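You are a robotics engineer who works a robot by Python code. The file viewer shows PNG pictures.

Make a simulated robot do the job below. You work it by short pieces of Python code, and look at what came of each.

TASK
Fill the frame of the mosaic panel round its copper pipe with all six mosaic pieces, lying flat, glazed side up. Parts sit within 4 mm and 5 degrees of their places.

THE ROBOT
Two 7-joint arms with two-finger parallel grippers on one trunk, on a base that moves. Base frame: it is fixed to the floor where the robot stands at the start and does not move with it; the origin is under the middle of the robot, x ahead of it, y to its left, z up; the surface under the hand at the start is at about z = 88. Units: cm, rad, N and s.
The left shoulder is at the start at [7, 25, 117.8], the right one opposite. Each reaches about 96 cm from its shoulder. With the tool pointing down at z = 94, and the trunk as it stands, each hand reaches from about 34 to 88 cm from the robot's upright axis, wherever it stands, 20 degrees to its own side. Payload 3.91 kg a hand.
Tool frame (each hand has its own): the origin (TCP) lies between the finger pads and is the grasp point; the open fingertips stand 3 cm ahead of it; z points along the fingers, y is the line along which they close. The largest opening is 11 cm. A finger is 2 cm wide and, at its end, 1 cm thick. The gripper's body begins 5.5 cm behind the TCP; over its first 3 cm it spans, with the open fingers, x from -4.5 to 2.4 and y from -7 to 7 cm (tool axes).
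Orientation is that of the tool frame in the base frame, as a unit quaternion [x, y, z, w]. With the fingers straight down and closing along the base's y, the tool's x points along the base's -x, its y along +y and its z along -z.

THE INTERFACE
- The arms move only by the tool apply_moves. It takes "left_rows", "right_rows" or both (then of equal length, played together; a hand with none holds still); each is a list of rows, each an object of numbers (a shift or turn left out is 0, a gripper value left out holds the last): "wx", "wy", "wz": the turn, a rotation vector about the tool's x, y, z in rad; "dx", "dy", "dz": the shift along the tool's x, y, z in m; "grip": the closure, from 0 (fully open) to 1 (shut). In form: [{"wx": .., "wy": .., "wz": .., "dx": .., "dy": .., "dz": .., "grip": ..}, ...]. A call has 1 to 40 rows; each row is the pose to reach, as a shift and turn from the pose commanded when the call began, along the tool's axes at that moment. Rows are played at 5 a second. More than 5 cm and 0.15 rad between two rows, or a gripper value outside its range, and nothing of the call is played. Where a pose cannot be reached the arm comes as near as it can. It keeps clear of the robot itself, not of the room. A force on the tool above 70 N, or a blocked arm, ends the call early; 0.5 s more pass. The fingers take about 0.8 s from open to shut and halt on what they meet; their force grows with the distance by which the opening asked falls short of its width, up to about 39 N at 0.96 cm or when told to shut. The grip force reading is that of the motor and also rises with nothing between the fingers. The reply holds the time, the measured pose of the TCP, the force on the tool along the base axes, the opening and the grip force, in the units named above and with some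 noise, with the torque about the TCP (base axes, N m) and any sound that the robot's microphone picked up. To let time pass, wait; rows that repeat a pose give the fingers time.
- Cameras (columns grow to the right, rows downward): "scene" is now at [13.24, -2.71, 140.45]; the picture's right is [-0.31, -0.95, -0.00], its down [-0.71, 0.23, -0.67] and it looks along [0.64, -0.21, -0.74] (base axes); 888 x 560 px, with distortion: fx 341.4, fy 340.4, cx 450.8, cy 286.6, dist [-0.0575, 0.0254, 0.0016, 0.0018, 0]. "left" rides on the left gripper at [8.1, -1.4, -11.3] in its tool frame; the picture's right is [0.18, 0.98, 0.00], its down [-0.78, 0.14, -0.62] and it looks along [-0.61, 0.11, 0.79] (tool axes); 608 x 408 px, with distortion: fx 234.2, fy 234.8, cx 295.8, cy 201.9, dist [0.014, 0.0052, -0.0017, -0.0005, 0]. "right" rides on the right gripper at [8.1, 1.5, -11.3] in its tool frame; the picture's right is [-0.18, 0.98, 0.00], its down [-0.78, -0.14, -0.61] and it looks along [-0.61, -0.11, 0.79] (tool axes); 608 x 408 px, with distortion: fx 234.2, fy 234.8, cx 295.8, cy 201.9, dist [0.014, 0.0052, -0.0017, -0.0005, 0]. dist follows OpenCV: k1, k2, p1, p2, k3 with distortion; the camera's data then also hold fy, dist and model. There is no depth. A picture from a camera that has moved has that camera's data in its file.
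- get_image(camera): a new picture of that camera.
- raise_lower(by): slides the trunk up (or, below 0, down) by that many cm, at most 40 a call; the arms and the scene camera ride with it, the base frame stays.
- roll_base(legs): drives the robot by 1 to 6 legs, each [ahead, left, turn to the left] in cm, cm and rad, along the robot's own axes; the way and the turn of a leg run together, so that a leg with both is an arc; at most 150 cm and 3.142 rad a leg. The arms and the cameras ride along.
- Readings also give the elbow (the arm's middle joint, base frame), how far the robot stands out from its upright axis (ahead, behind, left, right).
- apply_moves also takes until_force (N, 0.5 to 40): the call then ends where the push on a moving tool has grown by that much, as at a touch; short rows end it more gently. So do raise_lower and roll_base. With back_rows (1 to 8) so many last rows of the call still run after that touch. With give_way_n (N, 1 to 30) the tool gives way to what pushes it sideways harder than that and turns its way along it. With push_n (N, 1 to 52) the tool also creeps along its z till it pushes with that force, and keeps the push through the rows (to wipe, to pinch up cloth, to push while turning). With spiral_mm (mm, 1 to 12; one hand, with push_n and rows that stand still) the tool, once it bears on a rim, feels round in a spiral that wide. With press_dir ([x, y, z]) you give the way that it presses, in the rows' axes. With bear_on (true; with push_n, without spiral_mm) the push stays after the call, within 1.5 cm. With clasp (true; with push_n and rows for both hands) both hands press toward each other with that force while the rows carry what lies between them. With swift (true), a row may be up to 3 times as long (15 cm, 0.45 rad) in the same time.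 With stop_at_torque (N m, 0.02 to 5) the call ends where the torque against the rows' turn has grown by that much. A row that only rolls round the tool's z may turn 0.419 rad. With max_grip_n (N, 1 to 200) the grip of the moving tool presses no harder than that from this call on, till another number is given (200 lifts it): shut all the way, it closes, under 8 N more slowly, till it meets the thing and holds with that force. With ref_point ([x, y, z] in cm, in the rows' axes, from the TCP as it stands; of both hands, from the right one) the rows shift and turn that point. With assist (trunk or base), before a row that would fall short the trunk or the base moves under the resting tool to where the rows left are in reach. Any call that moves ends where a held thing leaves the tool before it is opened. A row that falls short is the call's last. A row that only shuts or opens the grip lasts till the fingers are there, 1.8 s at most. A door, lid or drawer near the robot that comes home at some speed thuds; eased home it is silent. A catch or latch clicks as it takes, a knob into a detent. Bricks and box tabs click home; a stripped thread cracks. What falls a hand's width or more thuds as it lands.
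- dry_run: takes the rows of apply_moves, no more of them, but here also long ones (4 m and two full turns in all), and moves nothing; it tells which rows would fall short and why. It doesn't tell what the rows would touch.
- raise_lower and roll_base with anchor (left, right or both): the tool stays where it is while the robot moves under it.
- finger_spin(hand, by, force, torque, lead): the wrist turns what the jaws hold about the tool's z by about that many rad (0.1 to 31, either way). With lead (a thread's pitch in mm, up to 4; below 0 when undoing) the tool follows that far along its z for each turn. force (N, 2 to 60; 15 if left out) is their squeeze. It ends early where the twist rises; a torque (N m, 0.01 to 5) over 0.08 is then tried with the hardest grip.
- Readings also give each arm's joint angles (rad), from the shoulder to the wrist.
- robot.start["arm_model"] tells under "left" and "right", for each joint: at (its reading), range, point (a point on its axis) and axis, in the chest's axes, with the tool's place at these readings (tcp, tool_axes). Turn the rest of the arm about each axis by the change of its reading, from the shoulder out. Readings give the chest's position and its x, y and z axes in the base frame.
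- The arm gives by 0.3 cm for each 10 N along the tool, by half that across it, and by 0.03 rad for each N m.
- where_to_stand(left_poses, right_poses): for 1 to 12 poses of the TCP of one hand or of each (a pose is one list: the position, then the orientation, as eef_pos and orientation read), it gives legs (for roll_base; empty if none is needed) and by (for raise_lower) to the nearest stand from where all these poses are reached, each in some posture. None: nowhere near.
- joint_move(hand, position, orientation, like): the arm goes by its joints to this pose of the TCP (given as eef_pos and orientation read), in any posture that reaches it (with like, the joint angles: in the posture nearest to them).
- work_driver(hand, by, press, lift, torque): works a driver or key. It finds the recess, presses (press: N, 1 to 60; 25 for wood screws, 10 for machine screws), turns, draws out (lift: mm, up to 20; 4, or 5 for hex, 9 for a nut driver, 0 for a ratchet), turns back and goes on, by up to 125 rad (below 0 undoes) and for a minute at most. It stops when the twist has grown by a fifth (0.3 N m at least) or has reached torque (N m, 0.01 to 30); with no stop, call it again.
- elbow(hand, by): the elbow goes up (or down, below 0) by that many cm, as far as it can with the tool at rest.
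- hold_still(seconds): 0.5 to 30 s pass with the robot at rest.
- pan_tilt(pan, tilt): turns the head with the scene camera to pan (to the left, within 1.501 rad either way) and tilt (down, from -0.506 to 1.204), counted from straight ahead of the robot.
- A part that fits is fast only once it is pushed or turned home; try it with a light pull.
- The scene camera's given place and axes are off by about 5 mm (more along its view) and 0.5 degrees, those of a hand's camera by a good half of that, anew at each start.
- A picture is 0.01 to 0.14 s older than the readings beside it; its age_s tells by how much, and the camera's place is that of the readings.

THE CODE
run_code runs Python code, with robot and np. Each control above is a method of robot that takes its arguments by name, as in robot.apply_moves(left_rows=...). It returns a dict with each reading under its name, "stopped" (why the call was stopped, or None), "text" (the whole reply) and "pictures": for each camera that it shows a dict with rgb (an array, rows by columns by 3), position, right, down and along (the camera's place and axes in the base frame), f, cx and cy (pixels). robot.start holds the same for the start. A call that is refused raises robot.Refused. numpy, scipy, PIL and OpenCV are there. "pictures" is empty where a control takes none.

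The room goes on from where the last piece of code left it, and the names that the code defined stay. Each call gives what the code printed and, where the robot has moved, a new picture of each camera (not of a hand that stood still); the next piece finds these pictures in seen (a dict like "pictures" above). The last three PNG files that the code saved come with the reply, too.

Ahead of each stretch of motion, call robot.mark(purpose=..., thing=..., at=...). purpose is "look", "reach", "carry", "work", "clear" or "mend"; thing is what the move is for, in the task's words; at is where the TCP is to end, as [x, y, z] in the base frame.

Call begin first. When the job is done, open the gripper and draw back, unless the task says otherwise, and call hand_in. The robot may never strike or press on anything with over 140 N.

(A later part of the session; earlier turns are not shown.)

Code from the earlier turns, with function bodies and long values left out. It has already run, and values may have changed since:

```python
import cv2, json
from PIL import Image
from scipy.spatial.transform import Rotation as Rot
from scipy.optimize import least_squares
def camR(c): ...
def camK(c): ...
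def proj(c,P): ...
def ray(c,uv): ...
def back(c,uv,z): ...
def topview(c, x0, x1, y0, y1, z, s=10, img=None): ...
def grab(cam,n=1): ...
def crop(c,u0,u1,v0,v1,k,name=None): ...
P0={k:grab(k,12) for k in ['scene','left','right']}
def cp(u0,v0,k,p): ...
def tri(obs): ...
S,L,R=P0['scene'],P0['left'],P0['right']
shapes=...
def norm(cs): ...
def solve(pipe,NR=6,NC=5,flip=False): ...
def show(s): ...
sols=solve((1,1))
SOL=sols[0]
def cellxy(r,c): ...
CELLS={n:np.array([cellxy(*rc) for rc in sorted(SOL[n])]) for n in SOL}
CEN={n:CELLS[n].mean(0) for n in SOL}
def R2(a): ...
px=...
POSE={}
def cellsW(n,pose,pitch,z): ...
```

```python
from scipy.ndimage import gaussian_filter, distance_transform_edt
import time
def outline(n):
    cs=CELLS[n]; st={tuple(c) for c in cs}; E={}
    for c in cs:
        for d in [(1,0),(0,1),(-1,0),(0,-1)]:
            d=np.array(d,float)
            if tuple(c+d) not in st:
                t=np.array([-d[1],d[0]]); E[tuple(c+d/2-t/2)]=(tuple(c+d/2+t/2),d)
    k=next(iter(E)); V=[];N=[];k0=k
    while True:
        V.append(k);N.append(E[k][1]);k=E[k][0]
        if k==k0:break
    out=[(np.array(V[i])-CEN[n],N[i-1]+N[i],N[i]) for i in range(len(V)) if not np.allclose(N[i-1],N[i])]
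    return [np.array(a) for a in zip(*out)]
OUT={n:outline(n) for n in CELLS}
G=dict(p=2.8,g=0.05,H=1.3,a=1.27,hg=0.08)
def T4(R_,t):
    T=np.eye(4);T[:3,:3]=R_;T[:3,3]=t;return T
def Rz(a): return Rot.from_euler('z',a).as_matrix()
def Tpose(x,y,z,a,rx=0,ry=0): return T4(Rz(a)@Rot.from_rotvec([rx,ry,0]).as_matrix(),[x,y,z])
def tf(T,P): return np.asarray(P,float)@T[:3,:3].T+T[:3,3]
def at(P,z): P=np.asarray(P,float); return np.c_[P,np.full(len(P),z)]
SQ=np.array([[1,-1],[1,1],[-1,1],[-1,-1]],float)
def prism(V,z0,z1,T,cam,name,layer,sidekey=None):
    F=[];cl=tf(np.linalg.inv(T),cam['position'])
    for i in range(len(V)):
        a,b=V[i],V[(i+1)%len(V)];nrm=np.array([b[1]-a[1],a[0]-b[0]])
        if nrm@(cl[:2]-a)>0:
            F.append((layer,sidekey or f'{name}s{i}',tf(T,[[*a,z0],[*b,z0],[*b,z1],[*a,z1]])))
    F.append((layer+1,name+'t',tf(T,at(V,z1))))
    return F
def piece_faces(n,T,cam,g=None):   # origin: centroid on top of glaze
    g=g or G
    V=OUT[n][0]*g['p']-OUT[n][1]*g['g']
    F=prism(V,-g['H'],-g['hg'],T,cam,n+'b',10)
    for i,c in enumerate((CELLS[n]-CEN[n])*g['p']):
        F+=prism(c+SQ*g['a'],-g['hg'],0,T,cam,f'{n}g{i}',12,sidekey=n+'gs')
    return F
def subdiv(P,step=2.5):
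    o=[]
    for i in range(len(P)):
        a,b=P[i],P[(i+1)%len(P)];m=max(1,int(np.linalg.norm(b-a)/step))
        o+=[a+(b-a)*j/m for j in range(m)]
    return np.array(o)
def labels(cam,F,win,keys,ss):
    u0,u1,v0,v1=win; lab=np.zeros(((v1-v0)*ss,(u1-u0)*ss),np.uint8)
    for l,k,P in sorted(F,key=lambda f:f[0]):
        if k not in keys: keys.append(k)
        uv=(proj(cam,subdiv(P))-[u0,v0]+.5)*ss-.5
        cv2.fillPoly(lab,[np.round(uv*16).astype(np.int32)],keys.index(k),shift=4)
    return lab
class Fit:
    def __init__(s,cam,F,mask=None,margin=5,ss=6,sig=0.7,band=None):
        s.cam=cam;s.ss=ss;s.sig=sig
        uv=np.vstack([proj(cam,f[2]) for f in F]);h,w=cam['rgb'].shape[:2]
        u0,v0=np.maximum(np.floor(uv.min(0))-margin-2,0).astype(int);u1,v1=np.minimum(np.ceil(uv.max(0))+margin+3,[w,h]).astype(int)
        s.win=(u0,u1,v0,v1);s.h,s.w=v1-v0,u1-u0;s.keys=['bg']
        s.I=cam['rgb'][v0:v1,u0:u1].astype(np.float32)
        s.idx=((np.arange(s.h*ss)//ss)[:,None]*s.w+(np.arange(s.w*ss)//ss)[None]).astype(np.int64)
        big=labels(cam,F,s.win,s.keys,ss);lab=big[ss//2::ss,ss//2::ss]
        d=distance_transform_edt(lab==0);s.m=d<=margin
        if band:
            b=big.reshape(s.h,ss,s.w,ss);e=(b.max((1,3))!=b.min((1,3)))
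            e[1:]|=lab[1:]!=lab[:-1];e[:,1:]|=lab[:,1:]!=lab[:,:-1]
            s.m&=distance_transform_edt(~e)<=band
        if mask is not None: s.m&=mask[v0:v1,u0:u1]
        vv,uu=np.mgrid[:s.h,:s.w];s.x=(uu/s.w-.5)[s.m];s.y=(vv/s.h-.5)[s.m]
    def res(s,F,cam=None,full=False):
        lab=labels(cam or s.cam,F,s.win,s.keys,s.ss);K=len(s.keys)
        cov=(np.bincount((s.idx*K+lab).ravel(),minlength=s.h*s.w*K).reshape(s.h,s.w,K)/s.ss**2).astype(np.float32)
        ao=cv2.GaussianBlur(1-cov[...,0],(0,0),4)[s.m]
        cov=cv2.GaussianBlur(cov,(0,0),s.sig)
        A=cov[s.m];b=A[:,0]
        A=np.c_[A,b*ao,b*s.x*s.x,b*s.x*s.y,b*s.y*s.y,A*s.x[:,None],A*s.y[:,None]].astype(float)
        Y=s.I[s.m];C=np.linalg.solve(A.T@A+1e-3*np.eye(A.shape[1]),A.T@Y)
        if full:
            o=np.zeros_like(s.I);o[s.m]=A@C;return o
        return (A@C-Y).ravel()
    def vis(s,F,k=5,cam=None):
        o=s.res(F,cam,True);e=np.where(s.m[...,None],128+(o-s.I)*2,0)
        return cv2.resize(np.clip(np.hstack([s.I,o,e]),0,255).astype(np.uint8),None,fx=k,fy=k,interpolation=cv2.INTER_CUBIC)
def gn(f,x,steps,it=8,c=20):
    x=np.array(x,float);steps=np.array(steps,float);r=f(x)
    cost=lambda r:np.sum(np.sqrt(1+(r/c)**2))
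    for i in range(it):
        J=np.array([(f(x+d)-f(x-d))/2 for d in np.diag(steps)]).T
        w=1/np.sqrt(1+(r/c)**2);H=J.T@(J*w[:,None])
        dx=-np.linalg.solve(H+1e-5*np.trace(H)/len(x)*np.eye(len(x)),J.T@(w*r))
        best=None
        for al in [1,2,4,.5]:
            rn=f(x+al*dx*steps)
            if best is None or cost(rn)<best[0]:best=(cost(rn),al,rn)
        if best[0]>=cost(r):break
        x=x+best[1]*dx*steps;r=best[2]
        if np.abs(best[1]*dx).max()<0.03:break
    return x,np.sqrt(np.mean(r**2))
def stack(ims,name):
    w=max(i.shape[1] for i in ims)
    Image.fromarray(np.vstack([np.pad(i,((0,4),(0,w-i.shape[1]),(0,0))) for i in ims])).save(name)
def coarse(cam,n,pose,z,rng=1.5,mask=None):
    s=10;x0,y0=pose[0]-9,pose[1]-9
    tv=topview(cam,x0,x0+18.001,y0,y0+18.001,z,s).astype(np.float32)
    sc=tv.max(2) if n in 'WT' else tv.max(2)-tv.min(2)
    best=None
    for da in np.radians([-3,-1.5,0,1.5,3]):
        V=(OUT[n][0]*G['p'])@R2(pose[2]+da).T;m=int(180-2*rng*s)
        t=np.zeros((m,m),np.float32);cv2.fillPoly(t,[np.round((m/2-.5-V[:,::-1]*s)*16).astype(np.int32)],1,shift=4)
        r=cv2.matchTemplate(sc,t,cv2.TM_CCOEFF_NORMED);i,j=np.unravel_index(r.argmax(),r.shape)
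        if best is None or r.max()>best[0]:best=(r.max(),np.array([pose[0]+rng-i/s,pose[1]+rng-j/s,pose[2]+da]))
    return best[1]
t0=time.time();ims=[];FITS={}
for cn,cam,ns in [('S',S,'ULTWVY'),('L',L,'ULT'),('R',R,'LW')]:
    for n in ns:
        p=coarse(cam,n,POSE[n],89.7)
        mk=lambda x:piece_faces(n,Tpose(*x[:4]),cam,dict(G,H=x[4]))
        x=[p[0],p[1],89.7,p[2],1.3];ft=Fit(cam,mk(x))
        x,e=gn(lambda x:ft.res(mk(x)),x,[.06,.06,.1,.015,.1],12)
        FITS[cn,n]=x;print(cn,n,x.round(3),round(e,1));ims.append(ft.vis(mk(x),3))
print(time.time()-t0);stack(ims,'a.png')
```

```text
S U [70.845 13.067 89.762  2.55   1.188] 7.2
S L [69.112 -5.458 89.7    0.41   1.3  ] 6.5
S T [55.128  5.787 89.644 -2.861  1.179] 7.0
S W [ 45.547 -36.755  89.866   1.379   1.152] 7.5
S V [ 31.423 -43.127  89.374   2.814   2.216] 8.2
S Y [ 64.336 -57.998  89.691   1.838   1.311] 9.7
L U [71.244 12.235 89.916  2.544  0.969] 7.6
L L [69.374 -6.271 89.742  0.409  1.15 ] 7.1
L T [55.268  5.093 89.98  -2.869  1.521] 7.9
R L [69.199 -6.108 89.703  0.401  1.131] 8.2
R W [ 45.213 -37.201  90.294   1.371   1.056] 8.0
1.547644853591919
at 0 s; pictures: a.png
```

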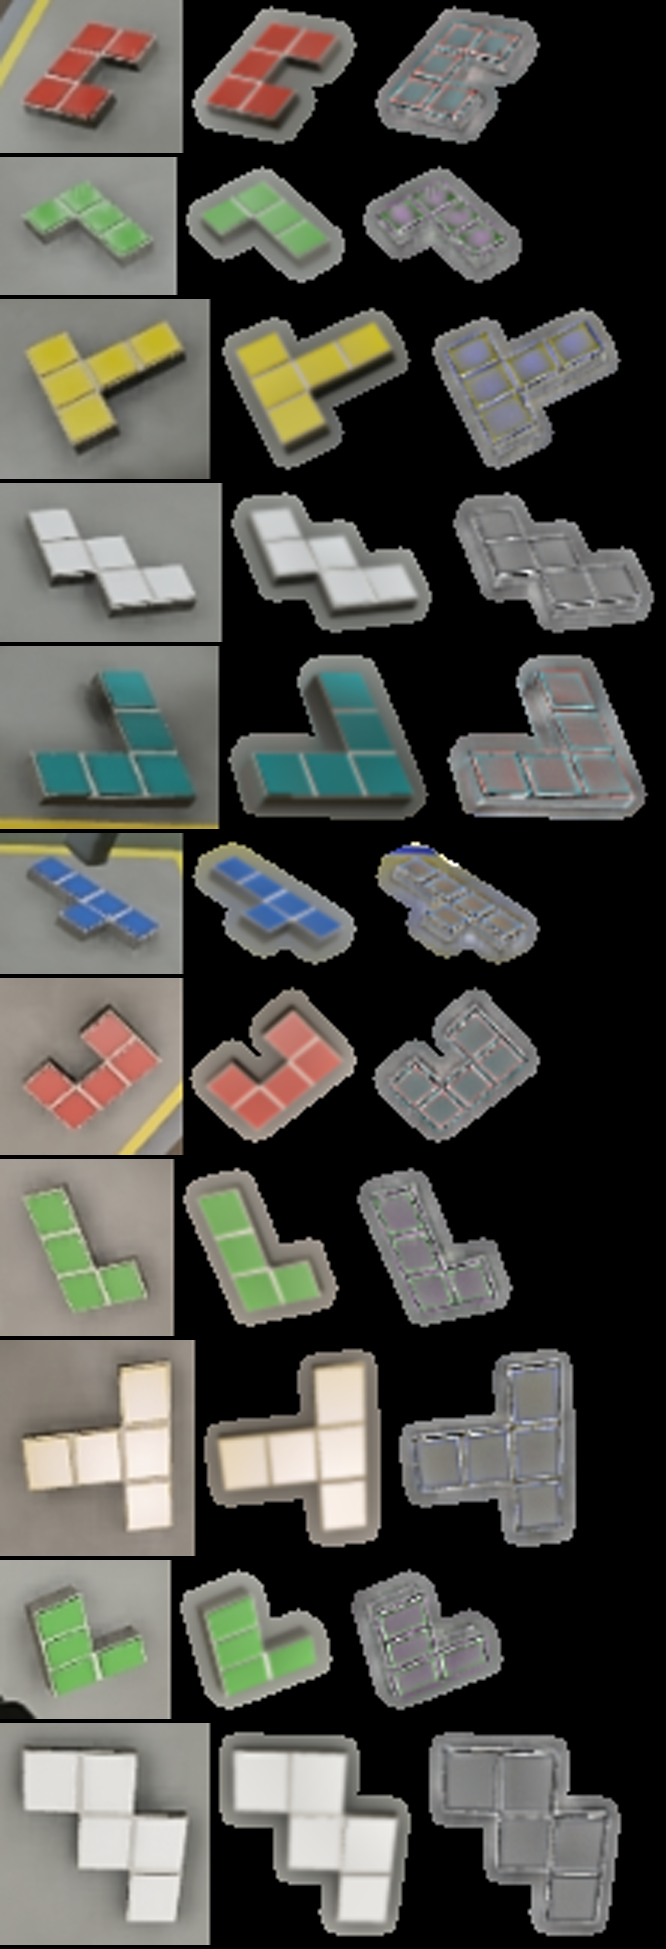

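```python
FG=dict(cl=0.15,w=0.8,hf=0.7,bm=1.2,hb=0.8,ac=1.3,hc=0.7,rp=0.85,hp=3.5)
def rect(x0,x1,y0,y1): return np.array([[x1,y0],[x1,y1],[x0,y1],[x0,y0]],float)
def frame_faces(T,cam,f=None,p=None):  # origin: centre of panel at the top of the frame
    f=f or FG;p=p or G['p'];ix=3*p+f['cl'];iy=2.5*p+f['cl'];ox=ix+f['w'];oy=iy+f['w'];hf=f['hf']
    F=prism(rect(-ox-f['bm'],ox+f['bm'],-oy-f['bm'],oy+f['bm']),-hf-f['hb'],-hf,T,cam,'B',0)
    F+=prism(rect(-ox,ox,-oy,oy),-hf,0,T,cam,'Fo',2)[:-1]
    F.append((2.5,'floor',tf(T,at(rect(-ix,ix,-iy,iy),-hf))))
    F+=prism(rect(-ix,ix,-iy,iy)[::-1],-hf,0,T,cam,'Fi',3)[:-1]
    for i,r in enumerate([rect(ix,ox,-iy,iy),rect(-ox,-ix,-iy,iy),rect(-ox,ox,iy,oy),rect(-ox,ox,-oy,-iy)]):
        F.append((4,f'Ft{i}',tf(T,at(r,0))))
    c=cellxy(1,1)*p
    F+=prism(c+SQ*f['ac'],-hf,-hf+f['hc'],T,cam,'C',5)
    an=np.linspace(0,2*np.pi,17)[:-1]
    Pp=prism(c+f['rp']*np.c_[np.cos(an),np.sin(an)],-hf+f['hc'],-hf+f['hp'],T,cam,'P',20,sidekey='Ps')
    return F+Pp
ims=[]
mL=np.ones((408,608),np.uint8);cv2.fillPoly(mL,[np.array([[194,136],[215,136],[215,220],[120,220],[120,200],[166,157],[180,155]])],0);mL=mL>0
for cn,cam,x0,mask in [('S',S,[70.2,-25.5,90.1,-.335],None),('L',L,[70.3,-26.4,90.1,-.335],mL)]:
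    mk=lambda x:frame_faces(Tpose(*x[:4]),cam)
    for sg,bd in [(1.5,8),(0.7,4)]:
        ft=Fit(cam,mk(x0),mask,margin=3,sig=sg,band=bd)
        x0,e=gn(lambda x:ft.res(mk(x)),x0,[.06,.06,.1,.008],12)
    ks=list(FG)
    mk=lambda x:frame_faces(Tpose(*x[:4]),cam,dict(zip(ks,x[4:])))
    x=np.r_[x0,[FG[k] for k in ks]];ft=Fit(cam,mk(x),mask,margin=3,sig=.45,band=3)
    x,e=gn(lambda x:ft.res(mk(x)),x,[.06,.06,.1,.008]+[.06]*len(ks),20)
    print(cn,x[:4].round(3),dict(zip(ks,x[4:].round(2))),e);ims.append(ft.vis(mk(x),4));FITS[cn,'F']=x
stack(ims,'a.png')
```

```text
S [ 69.914 -25.777  90.863  -0.342] {'cl': np.float64(0.13), 'w': np.float64(0.7), 'hf': np.float64(0.77), 'bm': np.float64(1.16), 'hb': np.float64(0.82), 'ac': np.float64(1.34), 'hc': np.float64(0.55), 'rp': np.float64(0.79), 'hp': np.float64(3.48)} 9.067271851670515
L [ 70.408 -26.728  90.543  -0.356] {'cl': np.float64(0.25), 'w': np.float64(0.68), 'hf': np.float64(0.66), 'bm': np.float64(1.19), 'hb': np.float64(0.9), 'ac': np.float64(1.34), 'hc': np.float64(0.73), 'rp': np.float64(0.78), 'hp': np.float64(3.18)} 8.137702028287368
at 0 s; pictures: a.png
```

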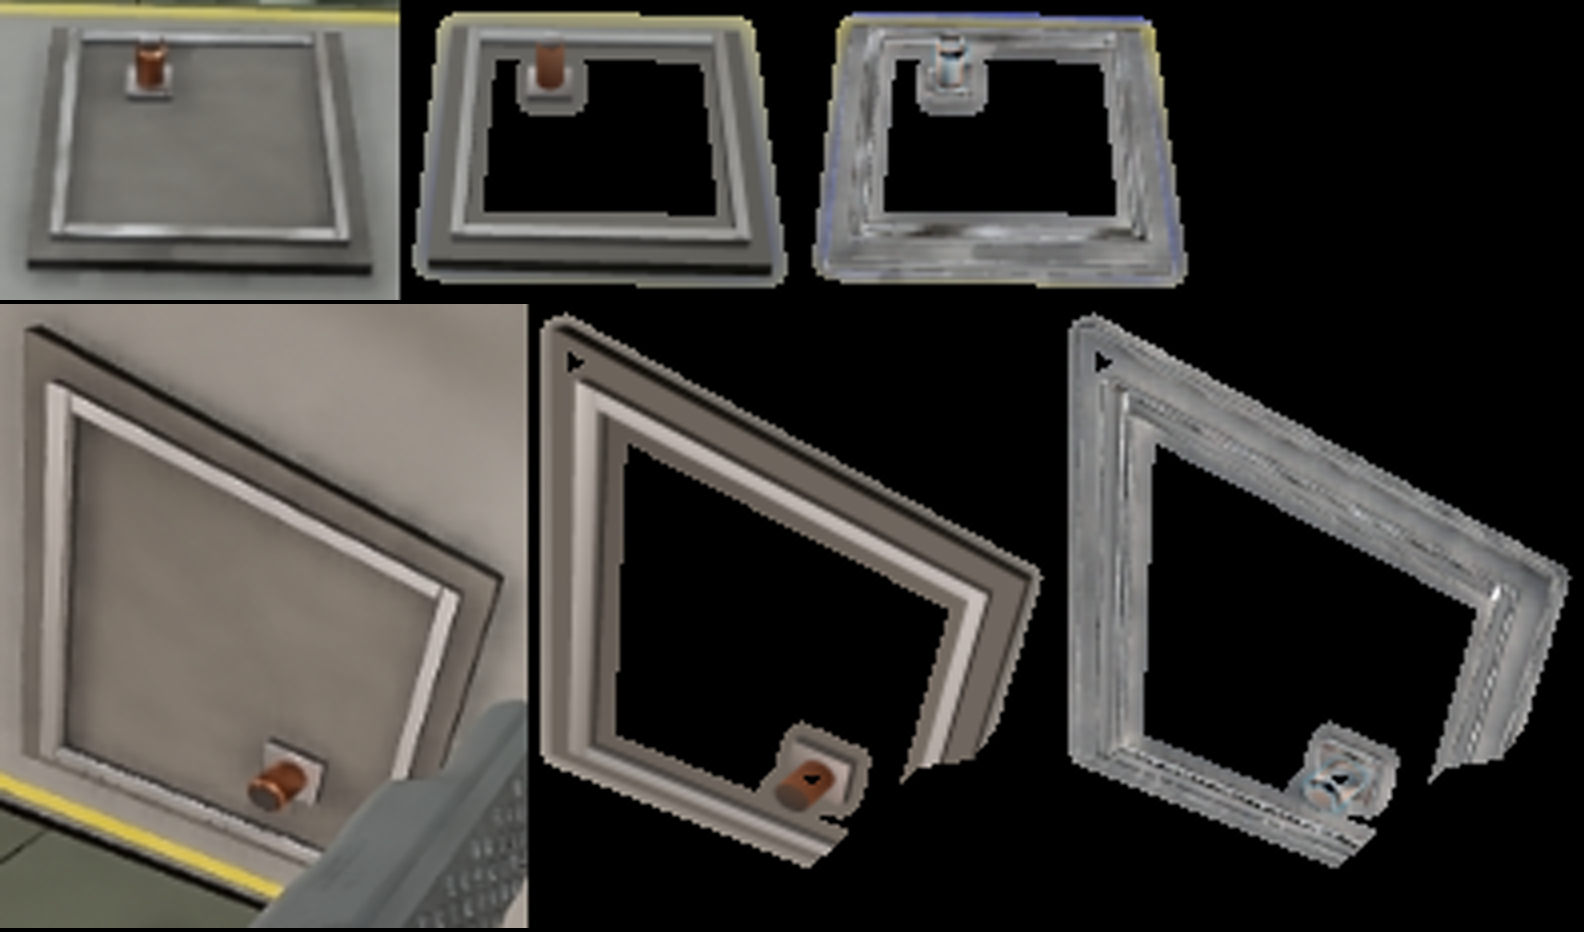

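```python
R0=np.diag([-1.,1,-1])
def Ttool(p,th): return T4(Rz(th)@R0,p)
def Tread(r,h='right'): return T4(Rot.from_quat(r[h+'_orientation']).as_matrix(),r[h+'_eef_pos'])
CMD={'right':Ttool([42.7,-39,117.0],0),'left':Ttool([55.08,3.18,123.27],0)}
def row(T0,T,grip=None):
    D=np.linalg.inv(T0)@T;w=Rot.from_matrix(D[:3,:3]).as_rotvec()
    r=dict(dx=D[0,3]/100,dy=D[1,3]/100,dz=D[2,3]/100,wx=w[0],wy=w[1],wz=w[2])
    if grip is not None:r['grip']=grip
    return {k:float(v) for k,v in r.items()}
POSE={'U':np.array([71.1,12.5,2.547]),'L':np.array([69.2,-6.1,.405]),'T':np.array([55.2,5.2,-2.865]),'W':np.array([45.3,-37.2,1.373]),'V':np.array([31.2,-43.3,2.81]),'Y':np.array([64.1,-58.5,1.833])}
PANEL=np.array([70.1,-26.4,-.35])
# grasp: (row,col) of the grasp centre, tool yaw relative to the panel (deg), width in cells
GR={'W':((3.5,0.08),-90,2),'V':((0,1.95),-270,1),'Y':((5,2.05),-270,1),'T':((2.95,4),0,1),'L':((1.05,4),0,1),'U':((2,3),-180,1)}
def wrap(a): return (a+np.pi)%(2*np.pi)-np.pi
def pickxy(n):
    g=(cellxy(*GR[n][0])-CEN[n])*G['p'];p=POSE[n]
    return p[:2]+R2(p[2])@g, PANEL[2]+np.radians(GR[n][1])+{'V':(p[2]-PANEL[2])%(2*np.pi)}.get(n,wrap(p[2]-PANEL[2]))
def placexy(n): return PANEL[:2]+R2(PANEL[2])@(cellxy(*GR[n][0])*G['p']),PANEL[2]+np.radians(GR[n][1])
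def dry(seq,start=([42.7,-39,117],0)):
    rows=[];p0,t0=np.array(start[0],float),start[1]
    for p,t in seq:
        m=int(abs(t-t0)/1.0)+1
        for j in range(1,m+1): rows.append(row(CMD['right'],Ttool(p0+(np.array(p)-p0)*j/m,t0+(t-t0)*j/m)))
        p0,t0=np.array(p),t
    return len(rows),robot.dry_run(right_rows=rows)['text']
for grp in ['WV','Y','TLU']:
    seq=[]
    for n in grp:
        a,ta=pickxy(n);b,tb=placexy(n);print(n,a.round(1),round(np.degrees(ta)),b.round(1),round(np.degrees(tb)))
        seq+=[([*a,99],ta),([*a,92],ta),([*a,99],ta),([*b,99],tb),([*b,93],tb),([*b,99],tb)]
    try: print(dry(seq))
    except robot.Refused as e: print('ref',e)
stack([crop(R,120,230,160,260,7),crop(R,360,470,132,232,7)],'a.png')
r=robot.get_image(camera='right');print({k:v for k,v in r.items() if k not in('pictures','rgb')})
```

```text
W [ 42.9 -38.7] -11 [ 69.3 -20.4] -110
V [ 30.8 -39.2] -109 [ 76.7 -28.7] -290
(16, 'right hand would fall short: row 12, 13, 14, 15, 16 (row 12: joint 7 at its end (1 is at the shoulder); short by 4.5 cm and 2.077 rad; another posture of the arm reaches the last pose; with assist the robot looks for a place from which the rows are in reach)')
Y [ 66.  -58.6] -165 [ 63.5 -24.1] -290
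(10, 'right hand would fall short: row 6, 7, 8, 9, 10 (row 6: joint 7 at its end (1 is at the shoulder); short by 5.3 cm and 2.583 rad; another posture of the arm reaches the last pose; with assist the robot looks for a place from which the rows are in reach)')
T [51.9  6. ] -164 [ 67.  -31.2] -20
L [68.7 -7.1] 23 [ 72.  -33.1] -20
U [71.7 13.4] -34 [ 70.5 -29.5] -200
(24, 'right hand would fall short: row 3, 4, 5, 6, 7, 8, 9, 10, 11, 12, 13, 14, 15, 16, 17, 18, 19, 20, 21, 22, 23, 24 (row 3: the arm would meet the other arm; short by 9.4 cm and 0.541 rad; another posture of the arm reaches the last pose; with assist the robot looks for a place from which the rows are in reach)')
{'stopped': None, 'text': 'taken', 'taken': ''}
at 0 s; pictures: scene, a.png
```

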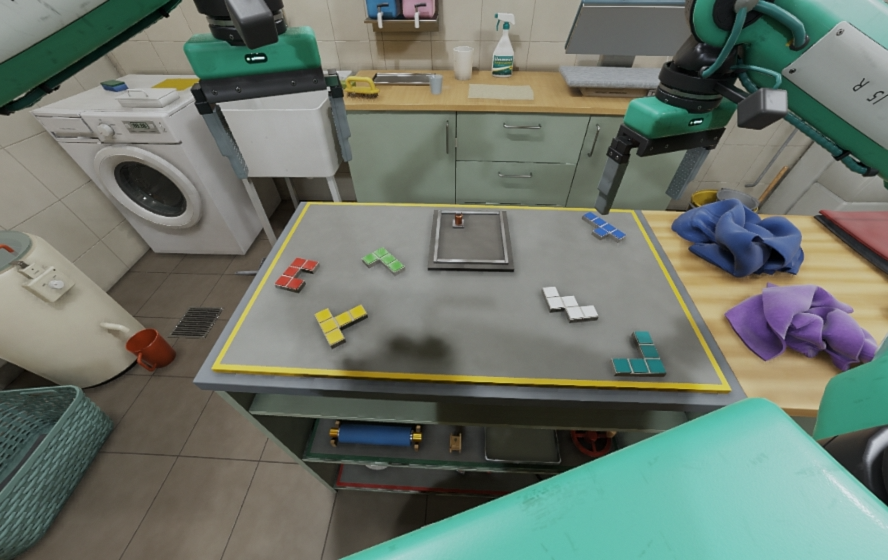

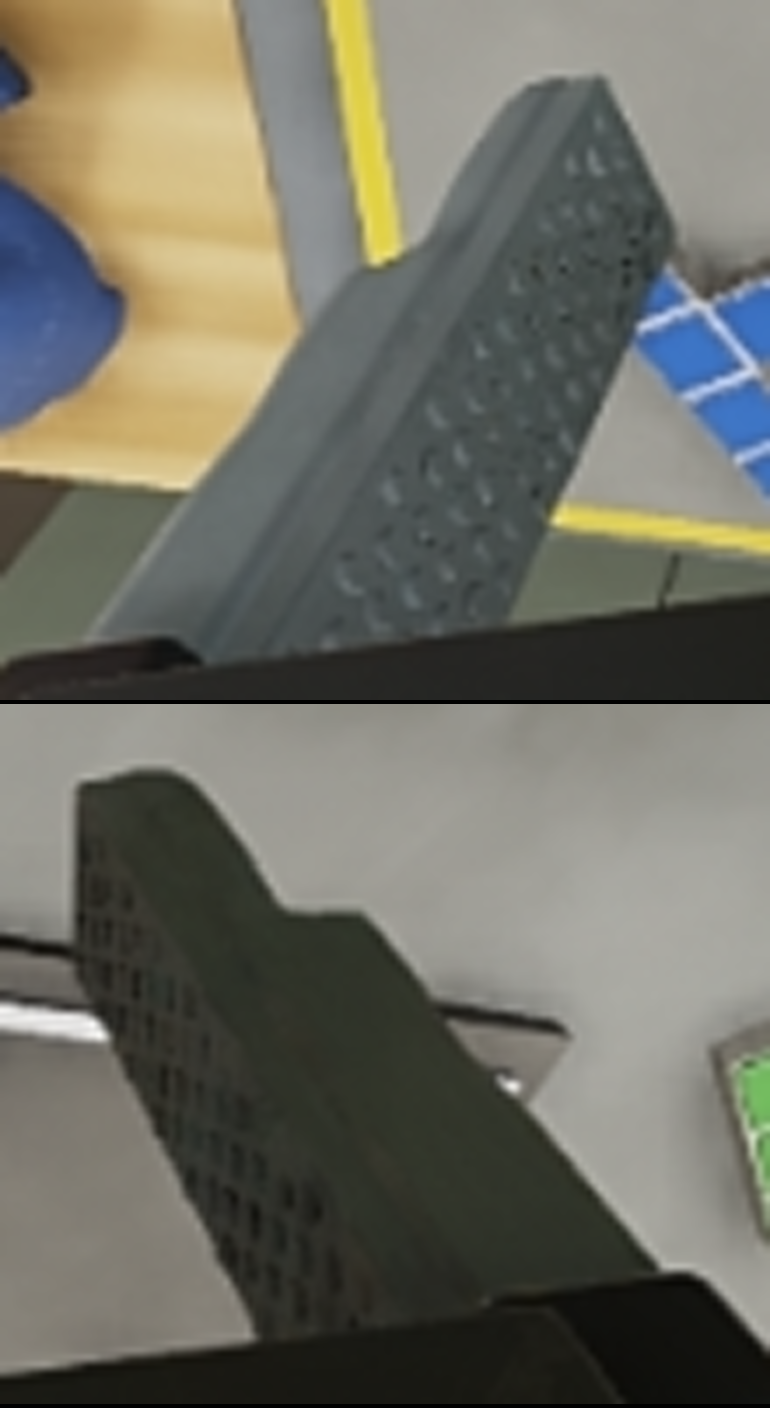

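```python
CUR={'right':np.array([42.7,-39,117.0,0.]),'left':np.array([55.08,3.18,123.27,0.])}
def row4(q0,q,grip=None):
    d=(Rz(q0[3])@R0).T@(np.array(q[:3])-q0[:3])/100
    r=dict(dx=d[0],dy=d[1],dz=d[2],wz=-(q[3]-q0[3]))
    if grip is not None:r['grip']=grip
    return {k:float(v) for k,v in r.items()}
def dry(seq,left=None):
    rows=[];q0=CUR['right']
    for q in seq:
        q=np.array(q,float);m=int(abs(q[3]-q0[3])/1.6)+1
        rows+=[row4(CUR['right'],q0+(q-q0)*j/m) for j in range(1,m+1)];q0=q
    kw=dict(right_rows=rows)
    if left is not None: kw['left_rows']=[row4(CUR['left'],left)]*len(rows)
    return len(rows),robot.dry_run(**kw)['text']
for grp in ['WV','YT','TLU','U']:
    seq=[[42.7,-39,110,0]]
    for n in grp:
        a,ta=pickxy(n);b,tb=placexy(n)
        seq+=[[*a,99,ta],[*a,92,ta],[*a,99,ta],[*b,99,tb],[*b,93,tb],[*b,99,tb]]
    try: print(grp,dry(seq,[45,40,117,0]))
    except robot.Refused as e: print('ref',e)
Tr=Tread(robot.start)
for y in (-5.5,5.5):
    for x in (1,-1): print(x,y,proj(R,tf(Tr,[x,y,3])).round(1))
print(cp(120,160,7,(602,76)),cp(120,160,7,(678,232)),cp(360,132,7,(78,785-704)),cp(360,132,7,(75,965-704)))
print(Tr, robot.start['right_orientation'])
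```

```text
WV (15, 'every row is in reach')
YT (17, 'every row is in reach')
TLU (22, 'every row is in reach')
U (8, 'every row is in reach')
1 -5.5 [217.7 169.9]
-1 -5.5 [228. 193.]
1 5.5 [379.9 143.2]
-1 5.5 [378.8 170. ]
(205.57142857142856, 170.42857142857142) (216.42857142857144, 192.71428571428572) (370.7142857142857, 143.14285714285714) (370.2857142857143, 168.85714285714286)
[[-9.999980e-01 -1.999996e-03 -1.999996e-06  4.270000e+01]
 [-1.999996e-03  9.999960e-01  1.999996e-03 -3.900000e+01]
 [-1.999996e-06  1.999996e-03 -9.999980e-01  1.169800e+02]
 [ 0.000000e+00  0.000000e+00  0.000000e+00  1.000000e+00]] [-0.001, 1.0, 0.001, 0.0]
at 0 s; pictures: scene
```

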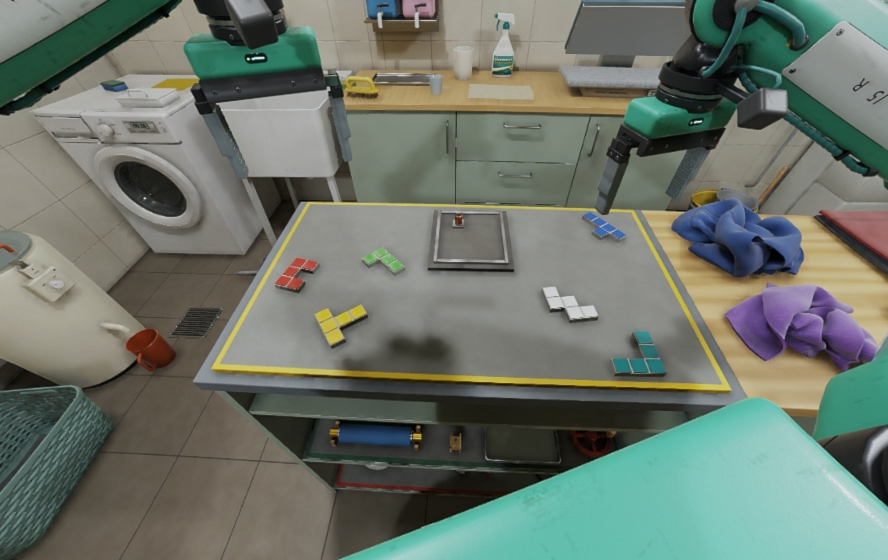

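```python
Tl=Tread(robot.start,'left')
for y in (-5.5,5.5):
    for x in (1,-1): print(x,y,proj(L,tf(Tl,[x,y,3])).round(1))
stack([crop(L,170,230,130,180,12),crop(L,350,410,160,210,12)],'a.png')
def Tcam(c):
    U_,_,Vt=np.linalg.svd(camR(c).T);return T4(U_@Vt,c['position'])
print(np.linalg.inv(Tr)@Tcam(R));print(np.linalg.inv(Tl)@Tcam(L))
```

```text
1 -5.5 [213.8 140.2]
-1 -5.5 [215.  167.4]
1 5.5 [377.5 167.2]
-1 5.5 [366.9 190.7]
[[-1.79192204e-01 -7.75821398e-01 -6.04972158e-01  8.17734123e+00]
 [ 9.83811625e-01 -1.39932843e-01 -1.11953052e-01  1.34877468e+00]
 [ 2.20009960e-03 -6.15239756e-01  7.88336985e-01 -1.12073412e+01]
 [ 0.00000000e+00  0.00000000e+00  0.00000000e+00  1.00000000e+00]]
[[ 1.75771832e-01 -7.74557547e-01 -6.07589392e-01  7.97522864e+00]
 [ 9.84427740e-01  1.39870258e-01  1.06481621e-01 -1.41170783e+00]
 [ 2.50754227e-03 -6.16844321e-01  7.87081188e-01 -1.11769365e+01]
 [ 0.00000000e+00  0.00000000e+00  0.00000000e+00  1.00000000e+00]]
at 0 s; pictures: a.png
```

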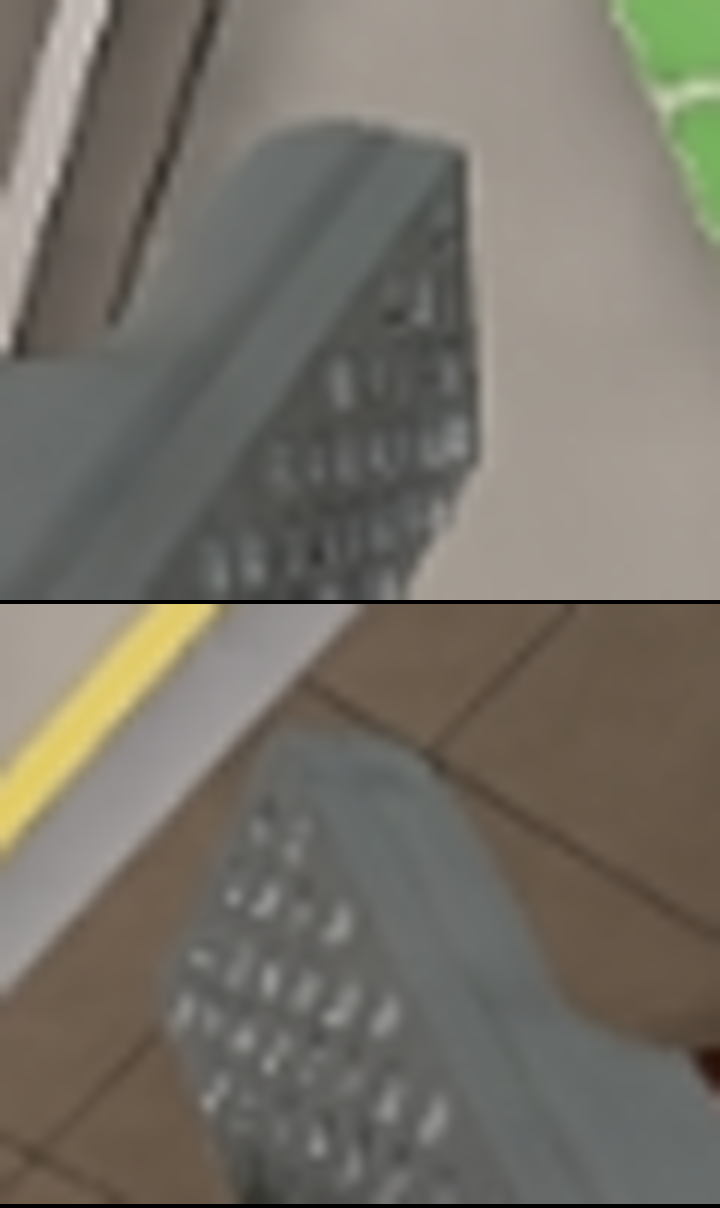

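```python
def g_of(w): return float(np.clip(1-w/11,0,1))
GRIP={'right':0.}
def sm(t): t=np.clip(t,0,1);return t*t*(3-2*t)
def path(q0,q1,ztop=None,lift=0.,drop=0.,vl=4.0,va=0.135,ramp=3,nmin=2):
    # rises by `lift` before travelling, sinks the last `drop` cm straight; corners are rounded
    q0=np.array(q0,float);q1=np.array(q1,float);W=[q0]
    if lift>0: W.append(q0+[0,0,lift,0])
    a=W[-1];b=q1+[0,0,drop,0]
    if ztop is not None:
        for f in (.2,.8):
            m=a+(b-a)*f;m[2]=ztop;W.append(m)
    if drop>0: W.append(b)
    W.append(q1);W=np.array(W)
    d=np.diff(W,axis=0);seg=np.maximum(np.sqrt(d[:,0]**2+d[:,1]**2+(1.6*d[:,2])**2)/vl,abs(d[:,3])/va)+1e-9
    s=np.r_[0,np.cumsum(seg)];Ls=s[-1];u=np.linspace(0,Ls,800)
    D=np.array([np.interp(u,s,W[:,i]) for i in range(4)]).T
    if len(W)>2:
        from scipy.ndimage import gaussian_filter1d
        E=np.vstack([2*D[0]-D[:0:-1],D,2*D[-1]-D[-2::-1]]);D=gaussian_filter1d(E,0.45/Ls*800,axis=0)[799:1599]
    n=max(nmin,int(np.ceil(Ls+ramp)));t=(np.arange(n)+.5)
    v=np.minimum(1,np.minimum(t,n-t)/ramp);ss=np.cumsum(v)/v.sum()*Ls
    Q=np.array([np.interp(ss,u,D[:,i]) for i in range(4)]).T;Q[-1]=q1
    return Q
LOG=[]
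def status(r,h='right'):
    T=Tread(r,h);E=Rot.from_matrix(T[:3,:3]@(Rz(CUR[h][3])@R0).T).as_rotvec()
    print('t',r['t'],'stop',r['stopped'],'| pos',r[h+'_eef_pos'],'err',(T[:3,3]-CUR[h][:3]).round(2),E.round(4),'| F',r[h+'_contact_force'],'M',r[h+'_ft_torque'],'w',r[h+'_gripper_width'],'gf',r[h+'_grasp_force'])
    ex=[l for l in r['text'].split('\n') if 'sound' in l or 'heard' in l]
    if ex:print(ex)
def play(Q,grip=None,gspan=(0,.8),leftQ=None,**kw):
    global LAST
    n=len(Q);g0=GRIP['right']
    gs=[None]*n if grip is None else [g0+(grip-g0)*float(np.clip(((i+1)/n-gspan[0])/(gspan[1]-gspan[0]),0,1)) for i in range(n)]
    args=dict(right_rows=[row4(CUR['right'],q,g) for q,g in zip(Q,gs)])
    if leftQ is not None: args['left_rows']=[row4(CUR['left'],q) for q in leftQ]
    r=robot.apply_moves(**args,**kw)
    CUR['right']=np.array(Q[-1],float)
    if leftQ is not None: CUR['left']=np.array(leftQ[-1],float)
    if grip is not None: GRIP['right']=grip
    LAST=r;LOG.append((CUR['right'].copy(),r));status(r);return r
VIEWS={}
def snap(name,n=6):
    c=grab('right',n);c['cmd']=CUR['right'].copy();c['T']=Tread(LAST);c['w']=LAST['right_gripper_width'];VIEWS[name]=c;return c
R['cmd']=CUR['right'].copy();R['T']=Tr;R['w']=11.;VIEWS['start']=R
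q=np.array([42.9,-38.15,97.5,np.radians(-11.3)])
robot.mark(purpose='reach',thing='white mosaic piece',at=[42.9,-38.15,92.0])
r=play(path(CUR['right'],q),g_of(7.6));print(r['text'])
c=snap('W_h');print(np.linalg.inv(c['T'])@Tcam(c))
crop(c,180,420,20,240,5,'a.png');
```

```text
t 3.5 stop None | pos [42.62, -38.03, 97.6] err [-0.28  0.12  0.1 ] [-0.0014  0.0062  0.0068] | F [0.5, 0.6, 0.3] M [-0.03, -0.03, 0.0] w 7.57 gf 0.1
t: 3.5
left_eef_pos: [55.04, 3.22, 123.29]
left_orientation: [-0.001, 1.0, 0.001, -0.001]
left_contact_force: [0.2, 0.4, 0.1]
left_ft_torque: [-0.02, 0.01, 0.01]
left_gripper_width: 11.0
left_grasp_force: 0.0
left_joint angles: [1.824, 0.323, -1.258, 1.552, -1.321, 1.958, -1.826]
left_elbow: [44.17, 36.22, 127.81]
right_eef_pos: [42.62, -38.03, 97.6]
right_orientation: [0.095, 0.995, -0.001, -0.003]
right_contact_force: [0.5, 0.6, 0.3]
right_ft_torque: [-0.03, -0.03, 0.0]
right_gripper_width: 7.57
right_grasp_force: 0.1
right_joint angles: [1.293, 1.386, -1.299, 2.229, -1.611, 1.604, -2.114]
right_elbow: [16.12, -63.91, 116.02]
right joints allow a turn about the tool's z of: [5.061, -0.873]
trunk travel left (down, up): [-61.3, 32.7]
robot x, y, heading: [0.22, -0.1, -0.004]
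stands out: [59.9, 29.0, 43.5, 71.7]
chest position: [0.38, -0.2, 117.76]
chest axes: [[1.0, 0.0, -0.0034], [0.0, 1.0, 0.0014], [0.0034, -0.0014, 1.0]]
head pan, tilt: [-0.314, 0.834]
[[-1.78847219e-01 -7.73770612e-01 -6.07694589e-01  8.06972722e+00]
 [ 9.83874594e-01 -1.41979359e-01 -1.08777963e-01  1.29019002e+00]
 [-2.11089729e-03 -6.17349903e-01  7.86685860e-01 -1.12968452e+01]
 [ 0.00000000e+00  0.00000000e+00  0.00000000e+00  1.00000000e+00]]
at 3 s; pictures: scene, right, a.png
```

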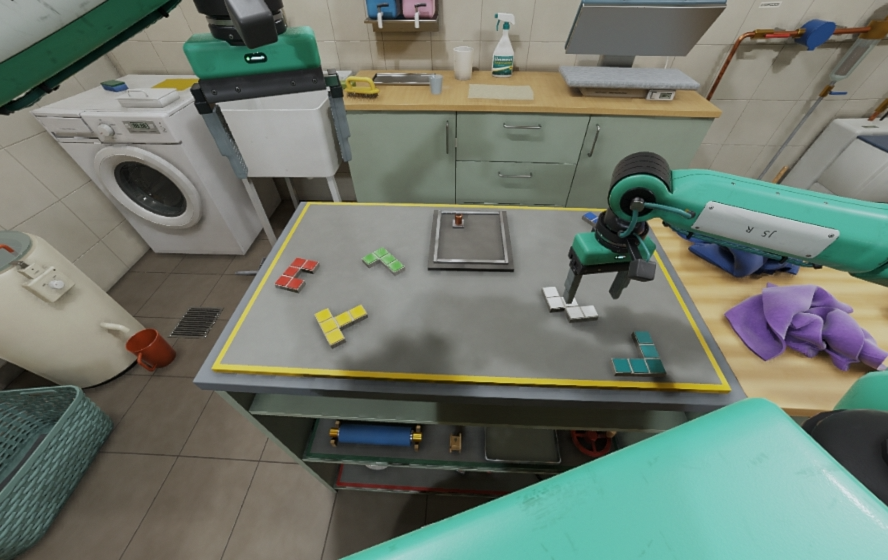

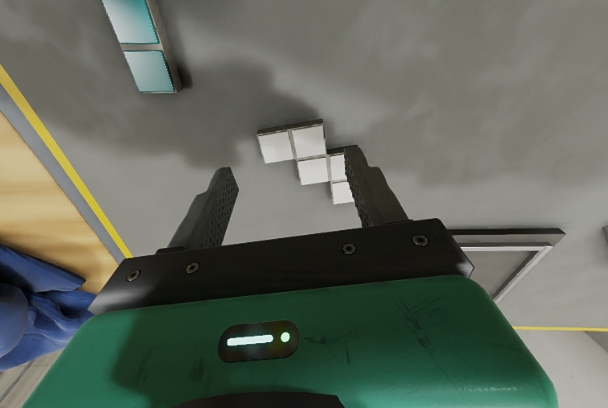

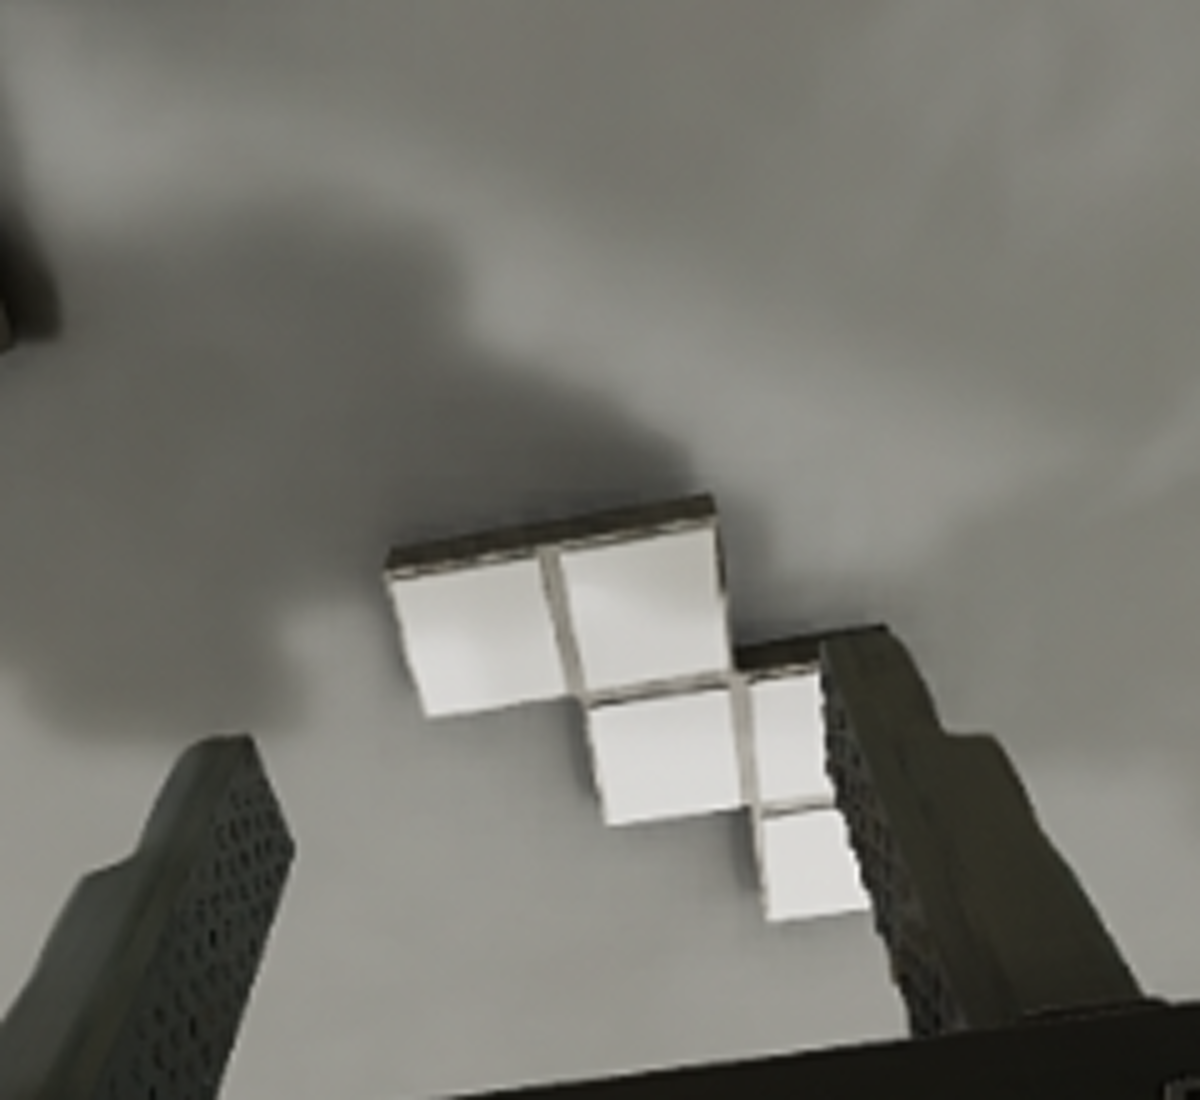

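```python
from scipy.ndimage import map_coordinates
def edge_line(c,a,b,hw=2.5,t0=.15,t1=.85):
    I=c['rgb'].astype(float);a=np.array(a,float);b=np.array(b,float);d=b-a;Ln=np.linalg.norm(d);d/=Ln;nr=np.array([-d[1],d[0]])
    s=np.arange(-hw,hw+.01,.1);pts=[]
    for t in np.arange(t0*Ln,t1*Ln,.5):
        P=a+d*t+s[:,None]*nr
        pr=np.array([map_coordinates(I[...,k],[P[:,1],P[:,0]],order=1) for k in range(3)])
        g=np.linalg.norm(np.gradient(pr,axis=1),axis=0);i=gaussian_filter(g,4).argmax();w=g*(abs(s-s[i])<1.2)
        pts.append(a+d*t+nr*(w*w@s)/(w@w))
    pts=np.array(pts,np.float32);vx,vy,x0,y0=cv2.fitLine(pts,cv2.DIST_HUBER,.3,.01,.01).ravel()
    return np.cross([x0,y0,1],[x0+vx,y0+vy,1])
def isect(l,m): p=np.cross(l,m);return p[:2]/p[2]
def tips(c,A,B,C,D):
    # A,B: near, far corner of the -y finger; C,D of the +y finger
    A,B,C,D=[np.array(p,float) for p in (A,B,C,D)];vp=proj(c,tf(c['T'],[0,0,1e4]));e=(C-A)/np.linalg.norm(C-A);o=[]
    for N_,F_,sg in((A,B,-1),(C,D,1)):
        l=edge_line(c,N_,F_);m=edge_line(c,F_,F_+(F_-vp)/np.linalg.norm(F_-vp)*25)
        k=edge_line(c,N_,N_+sg*e*6);pm=isect(k,np.cross([*(N_+sg*e*3),1],[*(N_+sg*e*3+[0,1]),1]));k=np.cross([*pm,1],[*(pm+e),1])
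        o+=[isect(l,k),isect(l,m)]
    return np.array(o)
t11=tips(R,(205.6,170.4),(216.4,192.7),(370.7,143.1),(370.3,168.9))
t76=tips(c,*[cp(180,20,5,p) for p in[(250,735),(296,848),(820,643),(830,785)]])
print(t11.round(2),t76.round(2))
X0=np.mean([np.linalg.inv(v['T'])@Tcam(v) for v in VIEWS.values()],0);u_,_,vt=np.linalg.svd(X0[:3,:3]);X0[:3,:3]=u_@vt
def withT(c,T):
    d=dict(c);d['position']=T[:3,3];d['right'],d['down'],d['along']=T[:3,:3].T;return d
def Xof(e): return T4(Rot.from_rotvec(e[3:6]).as_matrix()@X0[:3,:3],X0[:3,3]+e[:3])
def ftip(e):
    ct=withT(R,Xof(e));r=[]
    for t,w in((t11,11.),(t76,7.58)):
        w=w+e[7];r.append((proj(ct,[[e[6],-w/2,3],[-e[6],-w/2,3],[e[6],w/2,3],[-e[6],w/2,3]])-t).ravel()/.3)
    return np.r_[np.concatenate(r),e[:3]/.35,e[3:6]/.005,(e[6]-1)/.1,e[7]/.1]
o=least_squares(ftip,np.r_[np.zeros(6),1,0]);print(o.x.round(4),o.fun.round(1),np.sqrt(np.diag(np.linalg.inv(o.jac.T@o.jac))).round(3));E=o.x
print(X0,[robot.get_image(camera='right')['pictures']['right']['position'] for i in range(3)],seen['right']['position'])
```

```text
[[205.67 170.06]
 [216.42 192.56]
 [370.39 142.93]
 [370.1  170.05]] [[229.53 166.15]
 [238.71 189.48]
 [342.97 146.19]
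 [344.74 171.52]]
[-2.034e-01  6.522e-01  2.211e-01 -2.300e-03  7.000e-04 -1.000e-04
  9.696e-01  8.110e-02] [-0.4 -0.4  0.3  0.3 -0.  -1.7 -0.6 -4.  -0.3 -0.5  0.4 -0.8  0.7  2.8
 -0.   4.3 -0.6  1.9  0.6 -0.5  0.1 -0.  -0.3  0.8] [0.084 0.078 0.097 0.004 0.005 0.002 0.01  0.06 ]
[[-1.79021551e-01 -7.74796814e-01 -6.06334216e-01  8.12353422e+00]
 [ 9.83845152e-01 -1.40955019e-01 -1.10364851e-01  1.31948235e+00]
 [ 4.44838091e-05 -6.16296665e-01  7.87514075e-01 -1.12520932e+01]
 [ 0.00000000e+00  0.00000000e+00  0.00000000e+00  1.00000000e+00]] [array([ 35.01, -35.22, 108.94]), array([ 35.01, -35.22, 108.94]), array([ 35.01, -35.22, 108.94])] [ 35.01 -35.22 108.94]
at 3 s; pictures: none, as the robot has not moved
```

```python
TIPS=[(t11,11.),(t76,7.58)]
def ftip(e):
    ct=withT(R,Xof(e));r=[]
    for t,w in TIPS:
        w=w+e[7];r.append(((proj(ct,[[e[6],-w/2,3],[-e[6],-w/2,3],[e[6],w/2,3],[-e[6],w/2,3]])-t)/np.array([[.3,.3],[.3,.3],[.3,.5],[.4,2]])).ravel())
    return np.r_[np.concatenate(r),e[:3]/.35,e[3:6]/.005,(e[6]-1)/.1,e[7]/.1]
o=least_squares(ftip,E);E=o.x;print(E.round(4))
def toolT(c): return Tcam(c)@np.linalg.inv(X0)
def cor(c,e=None):
    Tt=toolT(c);d=withT(c,Tt@Xof(E if e is None else e));d['Tt']=Tt;return d
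def gmask(c,pad=2):
    m=np.zeros((408,608),np.uint8);ct=withT(R,Xof(E));w=c['w']/2
    cv2.fillPoly(m,[np.array([[0,408],[60,325],[86,312],[122,257],[438,216],[476,268],[476,280],[560,395],[560,408]])],1)
    if c['w']>8: cv2.fillPoly(m,[np.array([[86,305],[120,252],[465,211],[493,265],[486,282]])],1)
    for s in(-1,1):
        for (xw,th,z0,z1) in[(1.0,1.15,3.02,.3),(1.1,1.85,.6,-7)]:
            P=[[x,s*y,z] for x in(-xw,xw) for y in(w,w+th) for z in(z0,z1)]
            cv2.fillPoly(m,[cv2.convexHull(np.round(proj(ct,P)).astype(np.int32))],1)
    m=cv2.dilate(m,np.ones((2*pad+1,2*pad+1),np.uint8));m[:2]=1;m[:,:2]=1;m[:,-2:]=1
    return m==0
cc=cor(c);mk_=gmask(c)
p=coarse(cc,'W',POSE['W']+[.2,.6,0],89.8)
x=[p[0],p[1],89.8,p[2]]
mk=lambda x:piece_faces('W',Tpose(*x[:4]),cc)
ft=Fit(cc,mk(x),mk_,sig=.8);x,e=gn(lambda x:ft.res(mk(x)),x,[.04,.04,.06,.01],12);print(x,e)
ks=['g','H','a','hg']
mk=lambda x:piece_faces('W',Tpose(*x[:4]),cc,dict(G,**dict(zip(ks,x[4:]))))
x=np.r_[x,.05,1.2,1.26,.1]
for sg in(.6,.5,.4,.3):
    ft=Fit(cc,mk(x),mk_,sig=sg,ss=8,margin=4);x,e=gn(lambda x:ft.res(mk(x)),x,[.03,.03,.05,.008,.02,.05,.02,.03],20);print(sg,x.round(3),e)
im=c['rgb'].copy();im[~mk_]//=2
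stack([ft.vis(mk(x),5),cv2.resize(im,None,fx=2,fy=2)],'a.png');crop(c,90,200,0,105,10,'b.png');xW=x
```

```text
[-2.242e-01  6.507e-01  2.615e-01 -2.400e-03  6.000e-04  5.000e-04
  9.650e-01  5.370e-02]
[ 45.41366344 -37.18699012  90.11326347   1.36098907] 21.813353838069357
0.6 [ 4.5399e+01 -3.7169e+01  9.0219e+01  1.3680e+00  7.8000e-02  2.2230e+00
  1.2550e+00  2.1700e-01] 23.193570247866937
0.5 [ 4.5405e+01 -3.7167e+01  9.0202e+01  1.3660e+00  8.7000e-02  2.2750e+00
  1.2510e+00  2.1900e-01] 23.729031307917765
0.4 [ 45.43  -37.129  90.201   1.365   0.123   2.596   1.244   0.377] 23.899922952283237
0.3 [ 45.481 -37.124  90.118   1.36    0.13    2.842   1.253   0.423] 23.922960890948158
at 3 s; pictures: a.png, b.png
```

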